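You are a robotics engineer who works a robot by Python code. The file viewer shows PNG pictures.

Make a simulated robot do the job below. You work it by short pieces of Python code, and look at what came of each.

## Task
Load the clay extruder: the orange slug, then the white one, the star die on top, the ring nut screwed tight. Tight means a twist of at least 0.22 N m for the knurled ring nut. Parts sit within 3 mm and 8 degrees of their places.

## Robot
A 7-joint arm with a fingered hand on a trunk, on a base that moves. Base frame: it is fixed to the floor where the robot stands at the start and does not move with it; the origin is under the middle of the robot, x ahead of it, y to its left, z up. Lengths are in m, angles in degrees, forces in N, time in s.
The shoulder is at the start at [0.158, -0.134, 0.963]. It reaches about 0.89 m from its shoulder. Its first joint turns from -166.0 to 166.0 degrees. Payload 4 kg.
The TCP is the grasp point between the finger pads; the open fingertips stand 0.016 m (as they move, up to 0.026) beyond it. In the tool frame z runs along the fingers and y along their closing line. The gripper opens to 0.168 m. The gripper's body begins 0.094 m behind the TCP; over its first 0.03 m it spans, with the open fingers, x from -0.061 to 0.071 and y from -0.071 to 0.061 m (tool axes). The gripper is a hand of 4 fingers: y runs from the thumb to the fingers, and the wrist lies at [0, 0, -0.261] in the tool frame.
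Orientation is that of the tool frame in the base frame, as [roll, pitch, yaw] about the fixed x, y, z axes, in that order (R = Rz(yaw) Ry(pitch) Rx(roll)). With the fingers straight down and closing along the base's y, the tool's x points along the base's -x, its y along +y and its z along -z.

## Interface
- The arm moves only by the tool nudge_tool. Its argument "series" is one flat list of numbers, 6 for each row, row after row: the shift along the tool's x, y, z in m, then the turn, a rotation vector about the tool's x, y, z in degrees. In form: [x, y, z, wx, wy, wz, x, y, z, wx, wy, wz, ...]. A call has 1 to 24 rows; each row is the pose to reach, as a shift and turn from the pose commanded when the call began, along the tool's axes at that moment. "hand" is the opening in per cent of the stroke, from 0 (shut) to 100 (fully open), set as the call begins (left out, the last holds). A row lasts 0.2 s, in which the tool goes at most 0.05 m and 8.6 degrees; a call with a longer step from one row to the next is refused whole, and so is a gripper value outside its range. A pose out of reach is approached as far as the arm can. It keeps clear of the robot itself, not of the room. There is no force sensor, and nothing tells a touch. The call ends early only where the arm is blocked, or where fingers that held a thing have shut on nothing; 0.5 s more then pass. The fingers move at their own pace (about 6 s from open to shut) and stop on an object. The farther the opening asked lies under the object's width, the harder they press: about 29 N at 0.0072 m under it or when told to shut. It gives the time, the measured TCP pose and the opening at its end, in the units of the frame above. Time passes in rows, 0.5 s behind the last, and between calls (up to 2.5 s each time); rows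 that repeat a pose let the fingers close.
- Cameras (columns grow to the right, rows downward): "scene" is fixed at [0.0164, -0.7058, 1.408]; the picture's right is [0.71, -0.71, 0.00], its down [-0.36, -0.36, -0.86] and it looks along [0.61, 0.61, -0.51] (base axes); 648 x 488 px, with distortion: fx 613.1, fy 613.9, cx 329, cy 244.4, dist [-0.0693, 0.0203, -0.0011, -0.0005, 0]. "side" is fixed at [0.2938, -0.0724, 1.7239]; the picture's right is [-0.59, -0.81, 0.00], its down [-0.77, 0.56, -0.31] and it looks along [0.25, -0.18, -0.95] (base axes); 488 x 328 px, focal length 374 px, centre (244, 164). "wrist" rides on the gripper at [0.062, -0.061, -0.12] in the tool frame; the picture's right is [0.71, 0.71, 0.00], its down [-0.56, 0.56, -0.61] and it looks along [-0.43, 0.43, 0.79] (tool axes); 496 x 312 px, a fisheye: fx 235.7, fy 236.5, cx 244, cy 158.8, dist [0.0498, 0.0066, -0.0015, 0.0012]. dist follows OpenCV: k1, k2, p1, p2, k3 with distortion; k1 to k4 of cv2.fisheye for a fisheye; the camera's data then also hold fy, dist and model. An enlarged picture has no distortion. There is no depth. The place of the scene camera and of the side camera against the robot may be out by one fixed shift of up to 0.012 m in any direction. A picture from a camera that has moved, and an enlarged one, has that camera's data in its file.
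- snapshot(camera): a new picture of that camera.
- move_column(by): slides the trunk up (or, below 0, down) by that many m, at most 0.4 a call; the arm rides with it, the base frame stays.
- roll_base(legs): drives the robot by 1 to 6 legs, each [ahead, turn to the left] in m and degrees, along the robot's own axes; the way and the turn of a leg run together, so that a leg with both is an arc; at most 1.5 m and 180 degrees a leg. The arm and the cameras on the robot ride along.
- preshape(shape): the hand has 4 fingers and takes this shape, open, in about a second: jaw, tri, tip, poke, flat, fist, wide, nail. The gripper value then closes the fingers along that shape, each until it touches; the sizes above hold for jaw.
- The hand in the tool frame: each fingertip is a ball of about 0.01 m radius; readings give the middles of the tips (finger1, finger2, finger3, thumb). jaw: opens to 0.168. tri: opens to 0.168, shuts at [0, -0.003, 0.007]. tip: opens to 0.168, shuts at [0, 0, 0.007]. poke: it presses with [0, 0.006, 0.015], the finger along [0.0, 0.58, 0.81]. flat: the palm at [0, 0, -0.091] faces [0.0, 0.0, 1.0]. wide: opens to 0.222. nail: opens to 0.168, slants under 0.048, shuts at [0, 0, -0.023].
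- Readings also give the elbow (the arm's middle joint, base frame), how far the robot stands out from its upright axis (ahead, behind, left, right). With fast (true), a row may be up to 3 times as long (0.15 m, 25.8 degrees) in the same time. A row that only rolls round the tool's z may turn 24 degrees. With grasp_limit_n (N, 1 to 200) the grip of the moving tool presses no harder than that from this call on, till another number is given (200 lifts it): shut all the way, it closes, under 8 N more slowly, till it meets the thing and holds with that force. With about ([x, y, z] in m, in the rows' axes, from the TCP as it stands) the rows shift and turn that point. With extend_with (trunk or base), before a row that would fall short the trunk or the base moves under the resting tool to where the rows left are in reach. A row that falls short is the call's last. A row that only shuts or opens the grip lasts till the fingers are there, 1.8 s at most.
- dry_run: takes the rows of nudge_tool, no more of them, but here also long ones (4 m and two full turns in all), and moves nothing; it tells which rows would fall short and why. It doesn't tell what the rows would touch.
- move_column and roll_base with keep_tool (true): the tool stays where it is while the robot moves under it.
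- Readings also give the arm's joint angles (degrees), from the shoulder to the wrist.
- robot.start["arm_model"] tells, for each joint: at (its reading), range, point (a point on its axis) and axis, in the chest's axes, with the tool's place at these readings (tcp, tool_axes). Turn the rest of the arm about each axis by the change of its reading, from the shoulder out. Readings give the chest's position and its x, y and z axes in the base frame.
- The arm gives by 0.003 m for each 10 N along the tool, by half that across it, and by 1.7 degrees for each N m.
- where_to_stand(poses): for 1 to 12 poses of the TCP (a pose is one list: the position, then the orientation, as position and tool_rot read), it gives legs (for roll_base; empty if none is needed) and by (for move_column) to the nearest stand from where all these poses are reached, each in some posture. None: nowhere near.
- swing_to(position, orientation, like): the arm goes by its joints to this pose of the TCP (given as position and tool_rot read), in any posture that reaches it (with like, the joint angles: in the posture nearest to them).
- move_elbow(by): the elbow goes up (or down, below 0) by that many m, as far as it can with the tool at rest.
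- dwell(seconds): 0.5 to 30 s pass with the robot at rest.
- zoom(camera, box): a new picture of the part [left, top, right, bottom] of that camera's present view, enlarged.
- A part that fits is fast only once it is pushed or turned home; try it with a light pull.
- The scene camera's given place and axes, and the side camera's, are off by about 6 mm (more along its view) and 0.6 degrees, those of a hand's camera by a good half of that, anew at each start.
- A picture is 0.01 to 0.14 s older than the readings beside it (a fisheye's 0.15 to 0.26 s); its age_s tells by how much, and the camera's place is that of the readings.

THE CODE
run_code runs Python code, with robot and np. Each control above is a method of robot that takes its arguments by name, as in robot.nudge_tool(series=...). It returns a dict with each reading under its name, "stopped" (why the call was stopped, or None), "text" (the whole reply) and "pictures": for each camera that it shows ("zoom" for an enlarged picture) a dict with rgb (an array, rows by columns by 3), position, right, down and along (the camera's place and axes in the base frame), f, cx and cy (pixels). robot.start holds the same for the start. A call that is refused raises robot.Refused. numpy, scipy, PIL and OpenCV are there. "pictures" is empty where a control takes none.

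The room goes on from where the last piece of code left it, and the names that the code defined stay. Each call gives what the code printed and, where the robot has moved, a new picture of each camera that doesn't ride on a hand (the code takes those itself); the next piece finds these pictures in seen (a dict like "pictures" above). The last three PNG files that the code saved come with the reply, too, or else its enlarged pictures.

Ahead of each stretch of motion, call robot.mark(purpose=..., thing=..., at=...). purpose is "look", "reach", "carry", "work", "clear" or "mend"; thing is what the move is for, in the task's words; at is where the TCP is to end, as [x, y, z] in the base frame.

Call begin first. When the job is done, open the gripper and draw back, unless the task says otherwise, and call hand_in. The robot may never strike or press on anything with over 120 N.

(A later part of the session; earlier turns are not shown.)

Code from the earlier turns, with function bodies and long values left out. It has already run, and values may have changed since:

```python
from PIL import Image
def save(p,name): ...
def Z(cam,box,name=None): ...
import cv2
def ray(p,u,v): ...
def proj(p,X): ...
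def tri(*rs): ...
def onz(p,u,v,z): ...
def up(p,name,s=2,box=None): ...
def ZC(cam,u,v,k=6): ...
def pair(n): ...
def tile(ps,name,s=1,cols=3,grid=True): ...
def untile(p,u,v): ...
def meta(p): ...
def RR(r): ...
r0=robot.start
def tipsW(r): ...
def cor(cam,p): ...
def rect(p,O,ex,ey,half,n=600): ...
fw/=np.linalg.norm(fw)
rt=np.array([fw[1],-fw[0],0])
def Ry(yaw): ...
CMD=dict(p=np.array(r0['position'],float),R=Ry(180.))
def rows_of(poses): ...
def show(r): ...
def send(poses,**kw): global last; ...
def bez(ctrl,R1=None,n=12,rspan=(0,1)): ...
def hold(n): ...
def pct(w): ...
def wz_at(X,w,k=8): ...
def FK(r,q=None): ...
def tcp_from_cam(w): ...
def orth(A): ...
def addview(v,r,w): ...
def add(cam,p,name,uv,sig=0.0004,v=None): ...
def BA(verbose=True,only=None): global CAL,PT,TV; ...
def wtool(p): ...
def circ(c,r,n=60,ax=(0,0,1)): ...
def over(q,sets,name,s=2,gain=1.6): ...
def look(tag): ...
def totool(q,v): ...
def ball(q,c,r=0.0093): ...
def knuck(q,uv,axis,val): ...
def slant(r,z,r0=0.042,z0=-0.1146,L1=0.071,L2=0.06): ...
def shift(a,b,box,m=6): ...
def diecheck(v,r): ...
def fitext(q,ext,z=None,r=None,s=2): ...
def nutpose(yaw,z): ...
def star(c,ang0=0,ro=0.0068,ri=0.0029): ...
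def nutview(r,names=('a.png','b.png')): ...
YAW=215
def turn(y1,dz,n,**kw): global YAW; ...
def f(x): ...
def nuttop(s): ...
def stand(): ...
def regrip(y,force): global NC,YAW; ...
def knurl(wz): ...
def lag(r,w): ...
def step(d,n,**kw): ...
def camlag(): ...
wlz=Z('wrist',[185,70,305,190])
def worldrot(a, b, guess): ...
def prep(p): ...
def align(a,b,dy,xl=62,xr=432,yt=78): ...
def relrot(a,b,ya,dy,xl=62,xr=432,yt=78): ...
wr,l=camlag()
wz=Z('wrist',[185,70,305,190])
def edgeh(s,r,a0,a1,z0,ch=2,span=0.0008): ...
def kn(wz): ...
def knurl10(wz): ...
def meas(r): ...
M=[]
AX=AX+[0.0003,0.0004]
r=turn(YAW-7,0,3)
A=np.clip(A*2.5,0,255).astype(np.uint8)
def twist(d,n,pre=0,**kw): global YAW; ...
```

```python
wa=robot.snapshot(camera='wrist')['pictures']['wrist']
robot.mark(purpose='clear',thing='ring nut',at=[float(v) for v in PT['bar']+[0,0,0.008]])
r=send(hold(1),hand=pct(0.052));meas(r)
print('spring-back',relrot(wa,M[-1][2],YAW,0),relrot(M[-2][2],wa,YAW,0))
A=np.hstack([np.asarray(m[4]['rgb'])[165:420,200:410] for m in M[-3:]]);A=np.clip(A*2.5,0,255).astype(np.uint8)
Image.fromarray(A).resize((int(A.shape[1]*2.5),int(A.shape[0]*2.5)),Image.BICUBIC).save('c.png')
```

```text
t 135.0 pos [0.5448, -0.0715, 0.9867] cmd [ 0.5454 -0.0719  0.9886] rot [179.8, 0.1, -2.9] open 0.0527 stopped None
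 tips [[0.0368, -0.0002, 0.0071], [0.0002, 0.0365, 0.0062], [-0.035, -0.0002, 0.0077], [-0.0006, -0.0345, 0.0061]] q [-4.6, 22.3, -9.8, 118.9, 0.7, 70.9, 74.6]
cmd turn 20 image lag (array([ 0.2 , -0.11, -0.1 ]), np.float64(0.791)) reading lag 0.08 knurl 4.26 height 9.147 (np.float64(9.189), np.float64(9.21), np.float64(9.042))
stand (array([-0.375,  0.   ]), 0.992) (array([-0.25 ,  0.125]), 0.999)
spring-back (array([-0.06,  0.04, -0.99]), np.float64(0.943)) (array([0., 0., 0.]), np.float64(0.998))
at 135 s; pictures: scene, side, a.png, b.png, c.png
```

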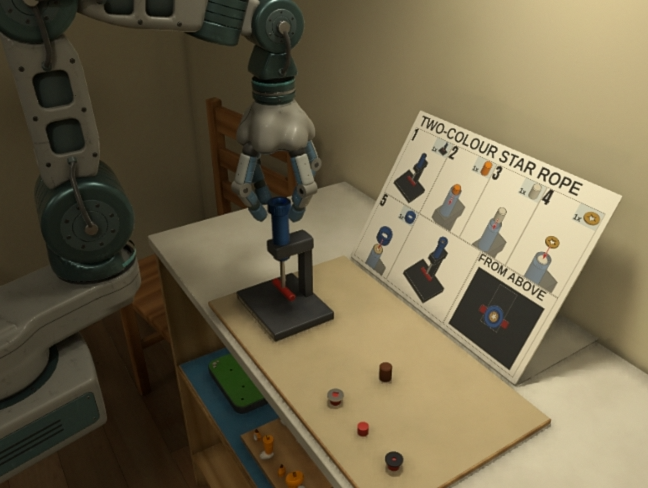

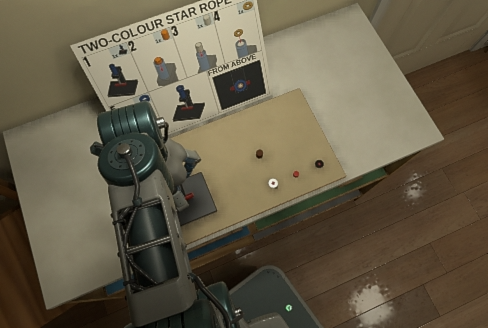

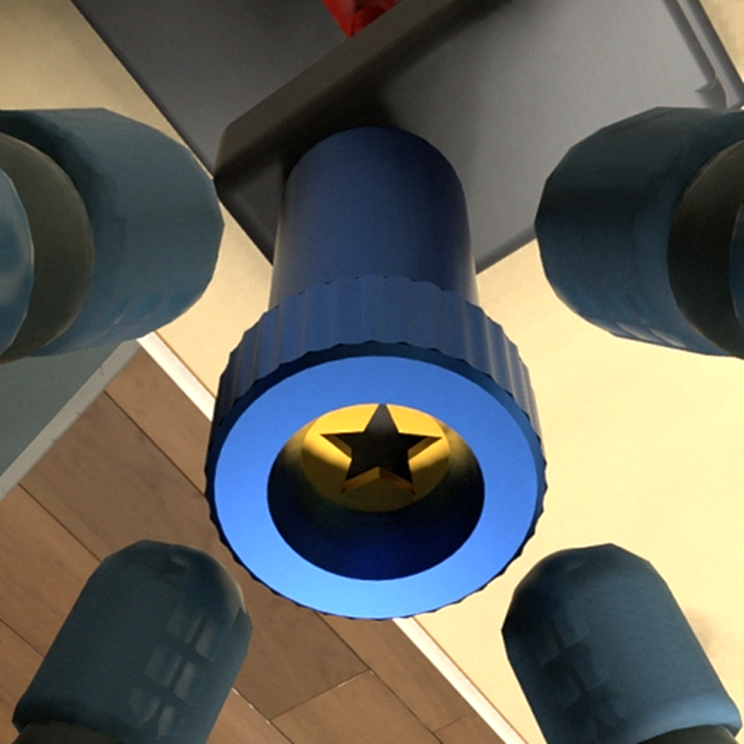

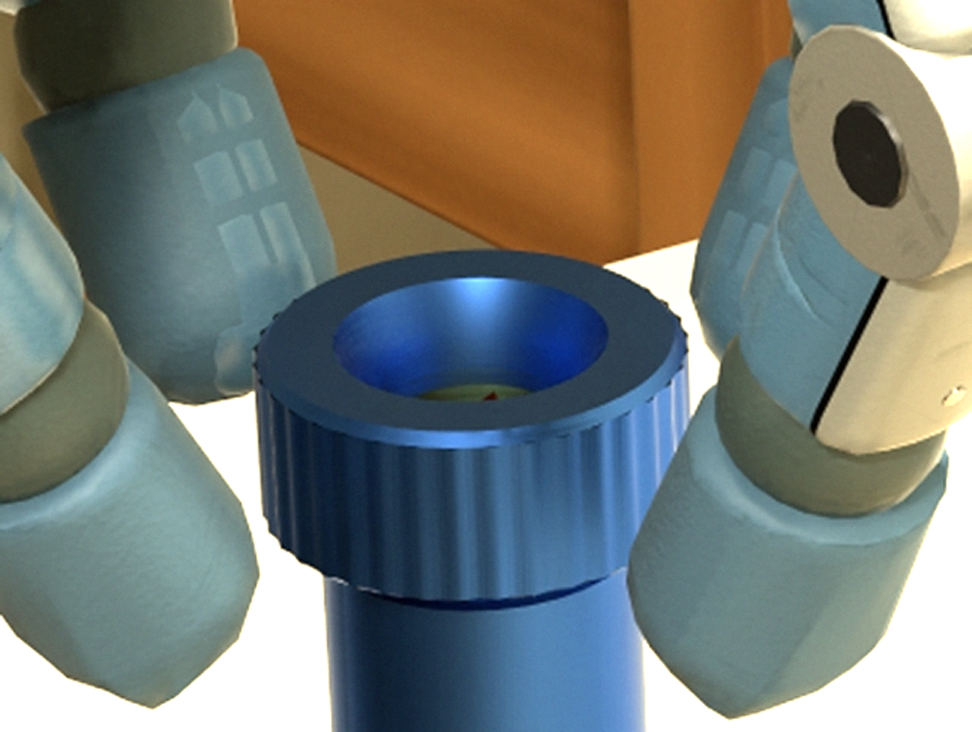

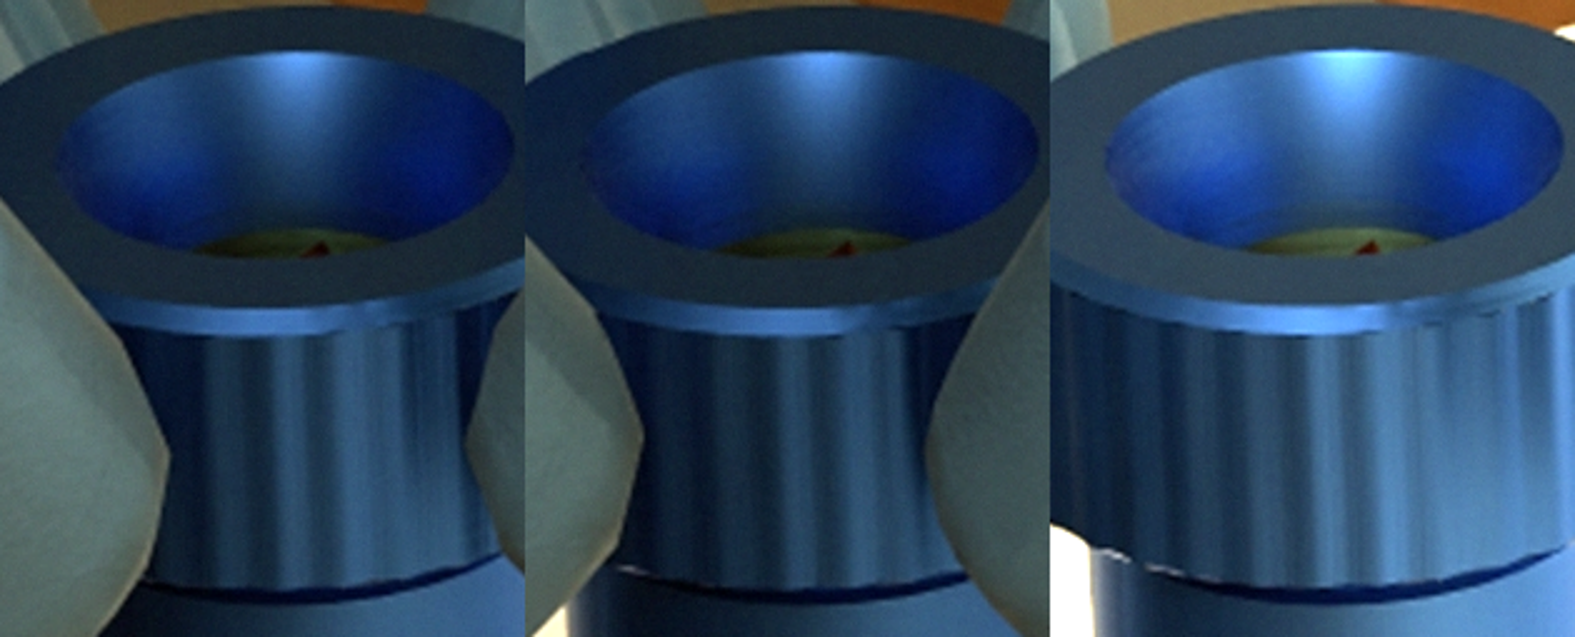

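```python
e=np.array([0.50,-0.22,1.09])
robot.mark(purpose='clear',thing='ring nut',at=[float(v) for v in e])
r=send(bez([CMD['p']+[0,0,0.07],CMD['p']+[0,0,0.10],e],n=11),hand=pct(0.09),grasp_limit_n=200)
f1=Z('scene',[220,180,360,350]);over(f1,[],'a.png',s=1.5)
f2=ZC('side',170,182,12);Image.fromarray(np.clip(rect(cor('side',f2),PT['bar']+[0,0,0.001],rt,fw,0.028,600)*1.5,0,255).astype(np.uint8)).save('b.png')
s_now=robot.snapshot(camera='scene')['pictures']['scene'];s_0=r0['pictures']['scene']
for n,(u,v) in dict(brown=(385,372),sq=(335,397),post=(363,429),blk=(394,461),board=(494,316),stand=(280,335)).items(): print(n,shift(s_0,s_now,(u-11,v-11,u+11,v+11),5))
```

```text
t 137.8 pos [0.498, -0.2191, 1.089] cmd [ 0.5  -0.22  1.09] rot [179.8, 0.1, -2.8] open 0.0894 stopped None
 tips [[0.0539, -0.0003, 0.0071], [-0.0007, 0.0539, 0.0076], [-0.0544, 0.0005, 0.0069], [-0.0004, -0.0541, 0.0055]] q [14.1, 26.9, -8.7, 97.4, -7.0, 91.1, 58.7]
brown (array([0.   , 0.125]), 0.995)
sq (array([-0.25 , -0.125]), 0.921)
post (array([-0.125,  0.   ]), 0.983)
blk (array([0., 0.]), 0.999)
board (array([0., 0.]), 0.999)
stand (array([0., 0.]), 0.989)
at 138 s; pictures: scene, side, a.png, b.png
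```

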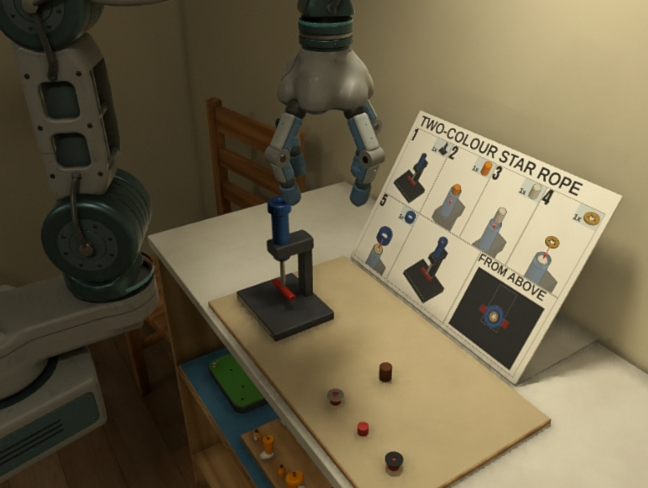

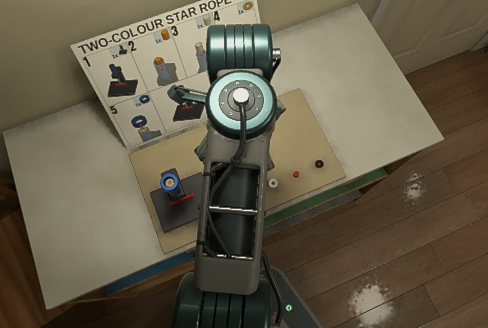

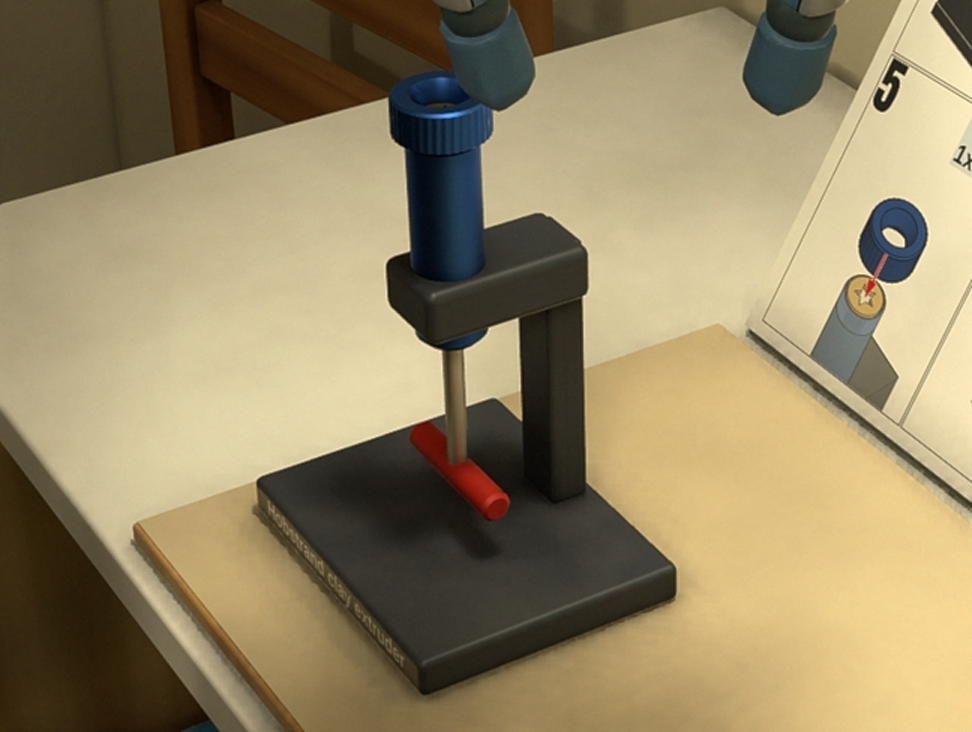

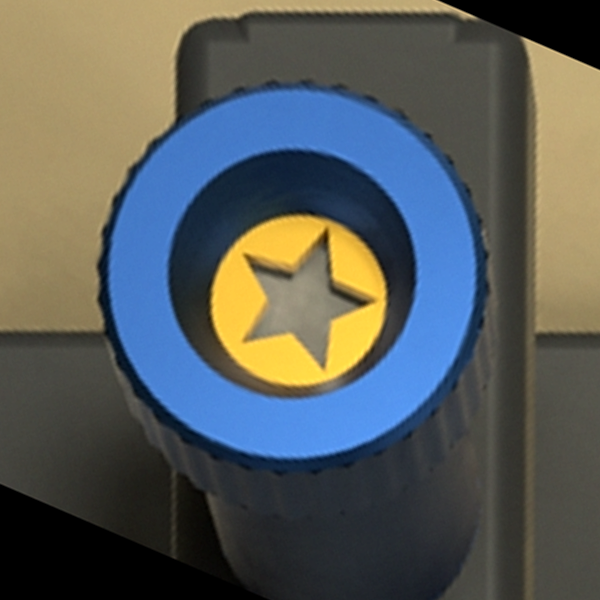

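Request:
hand_in()

```text
Handed in.
```

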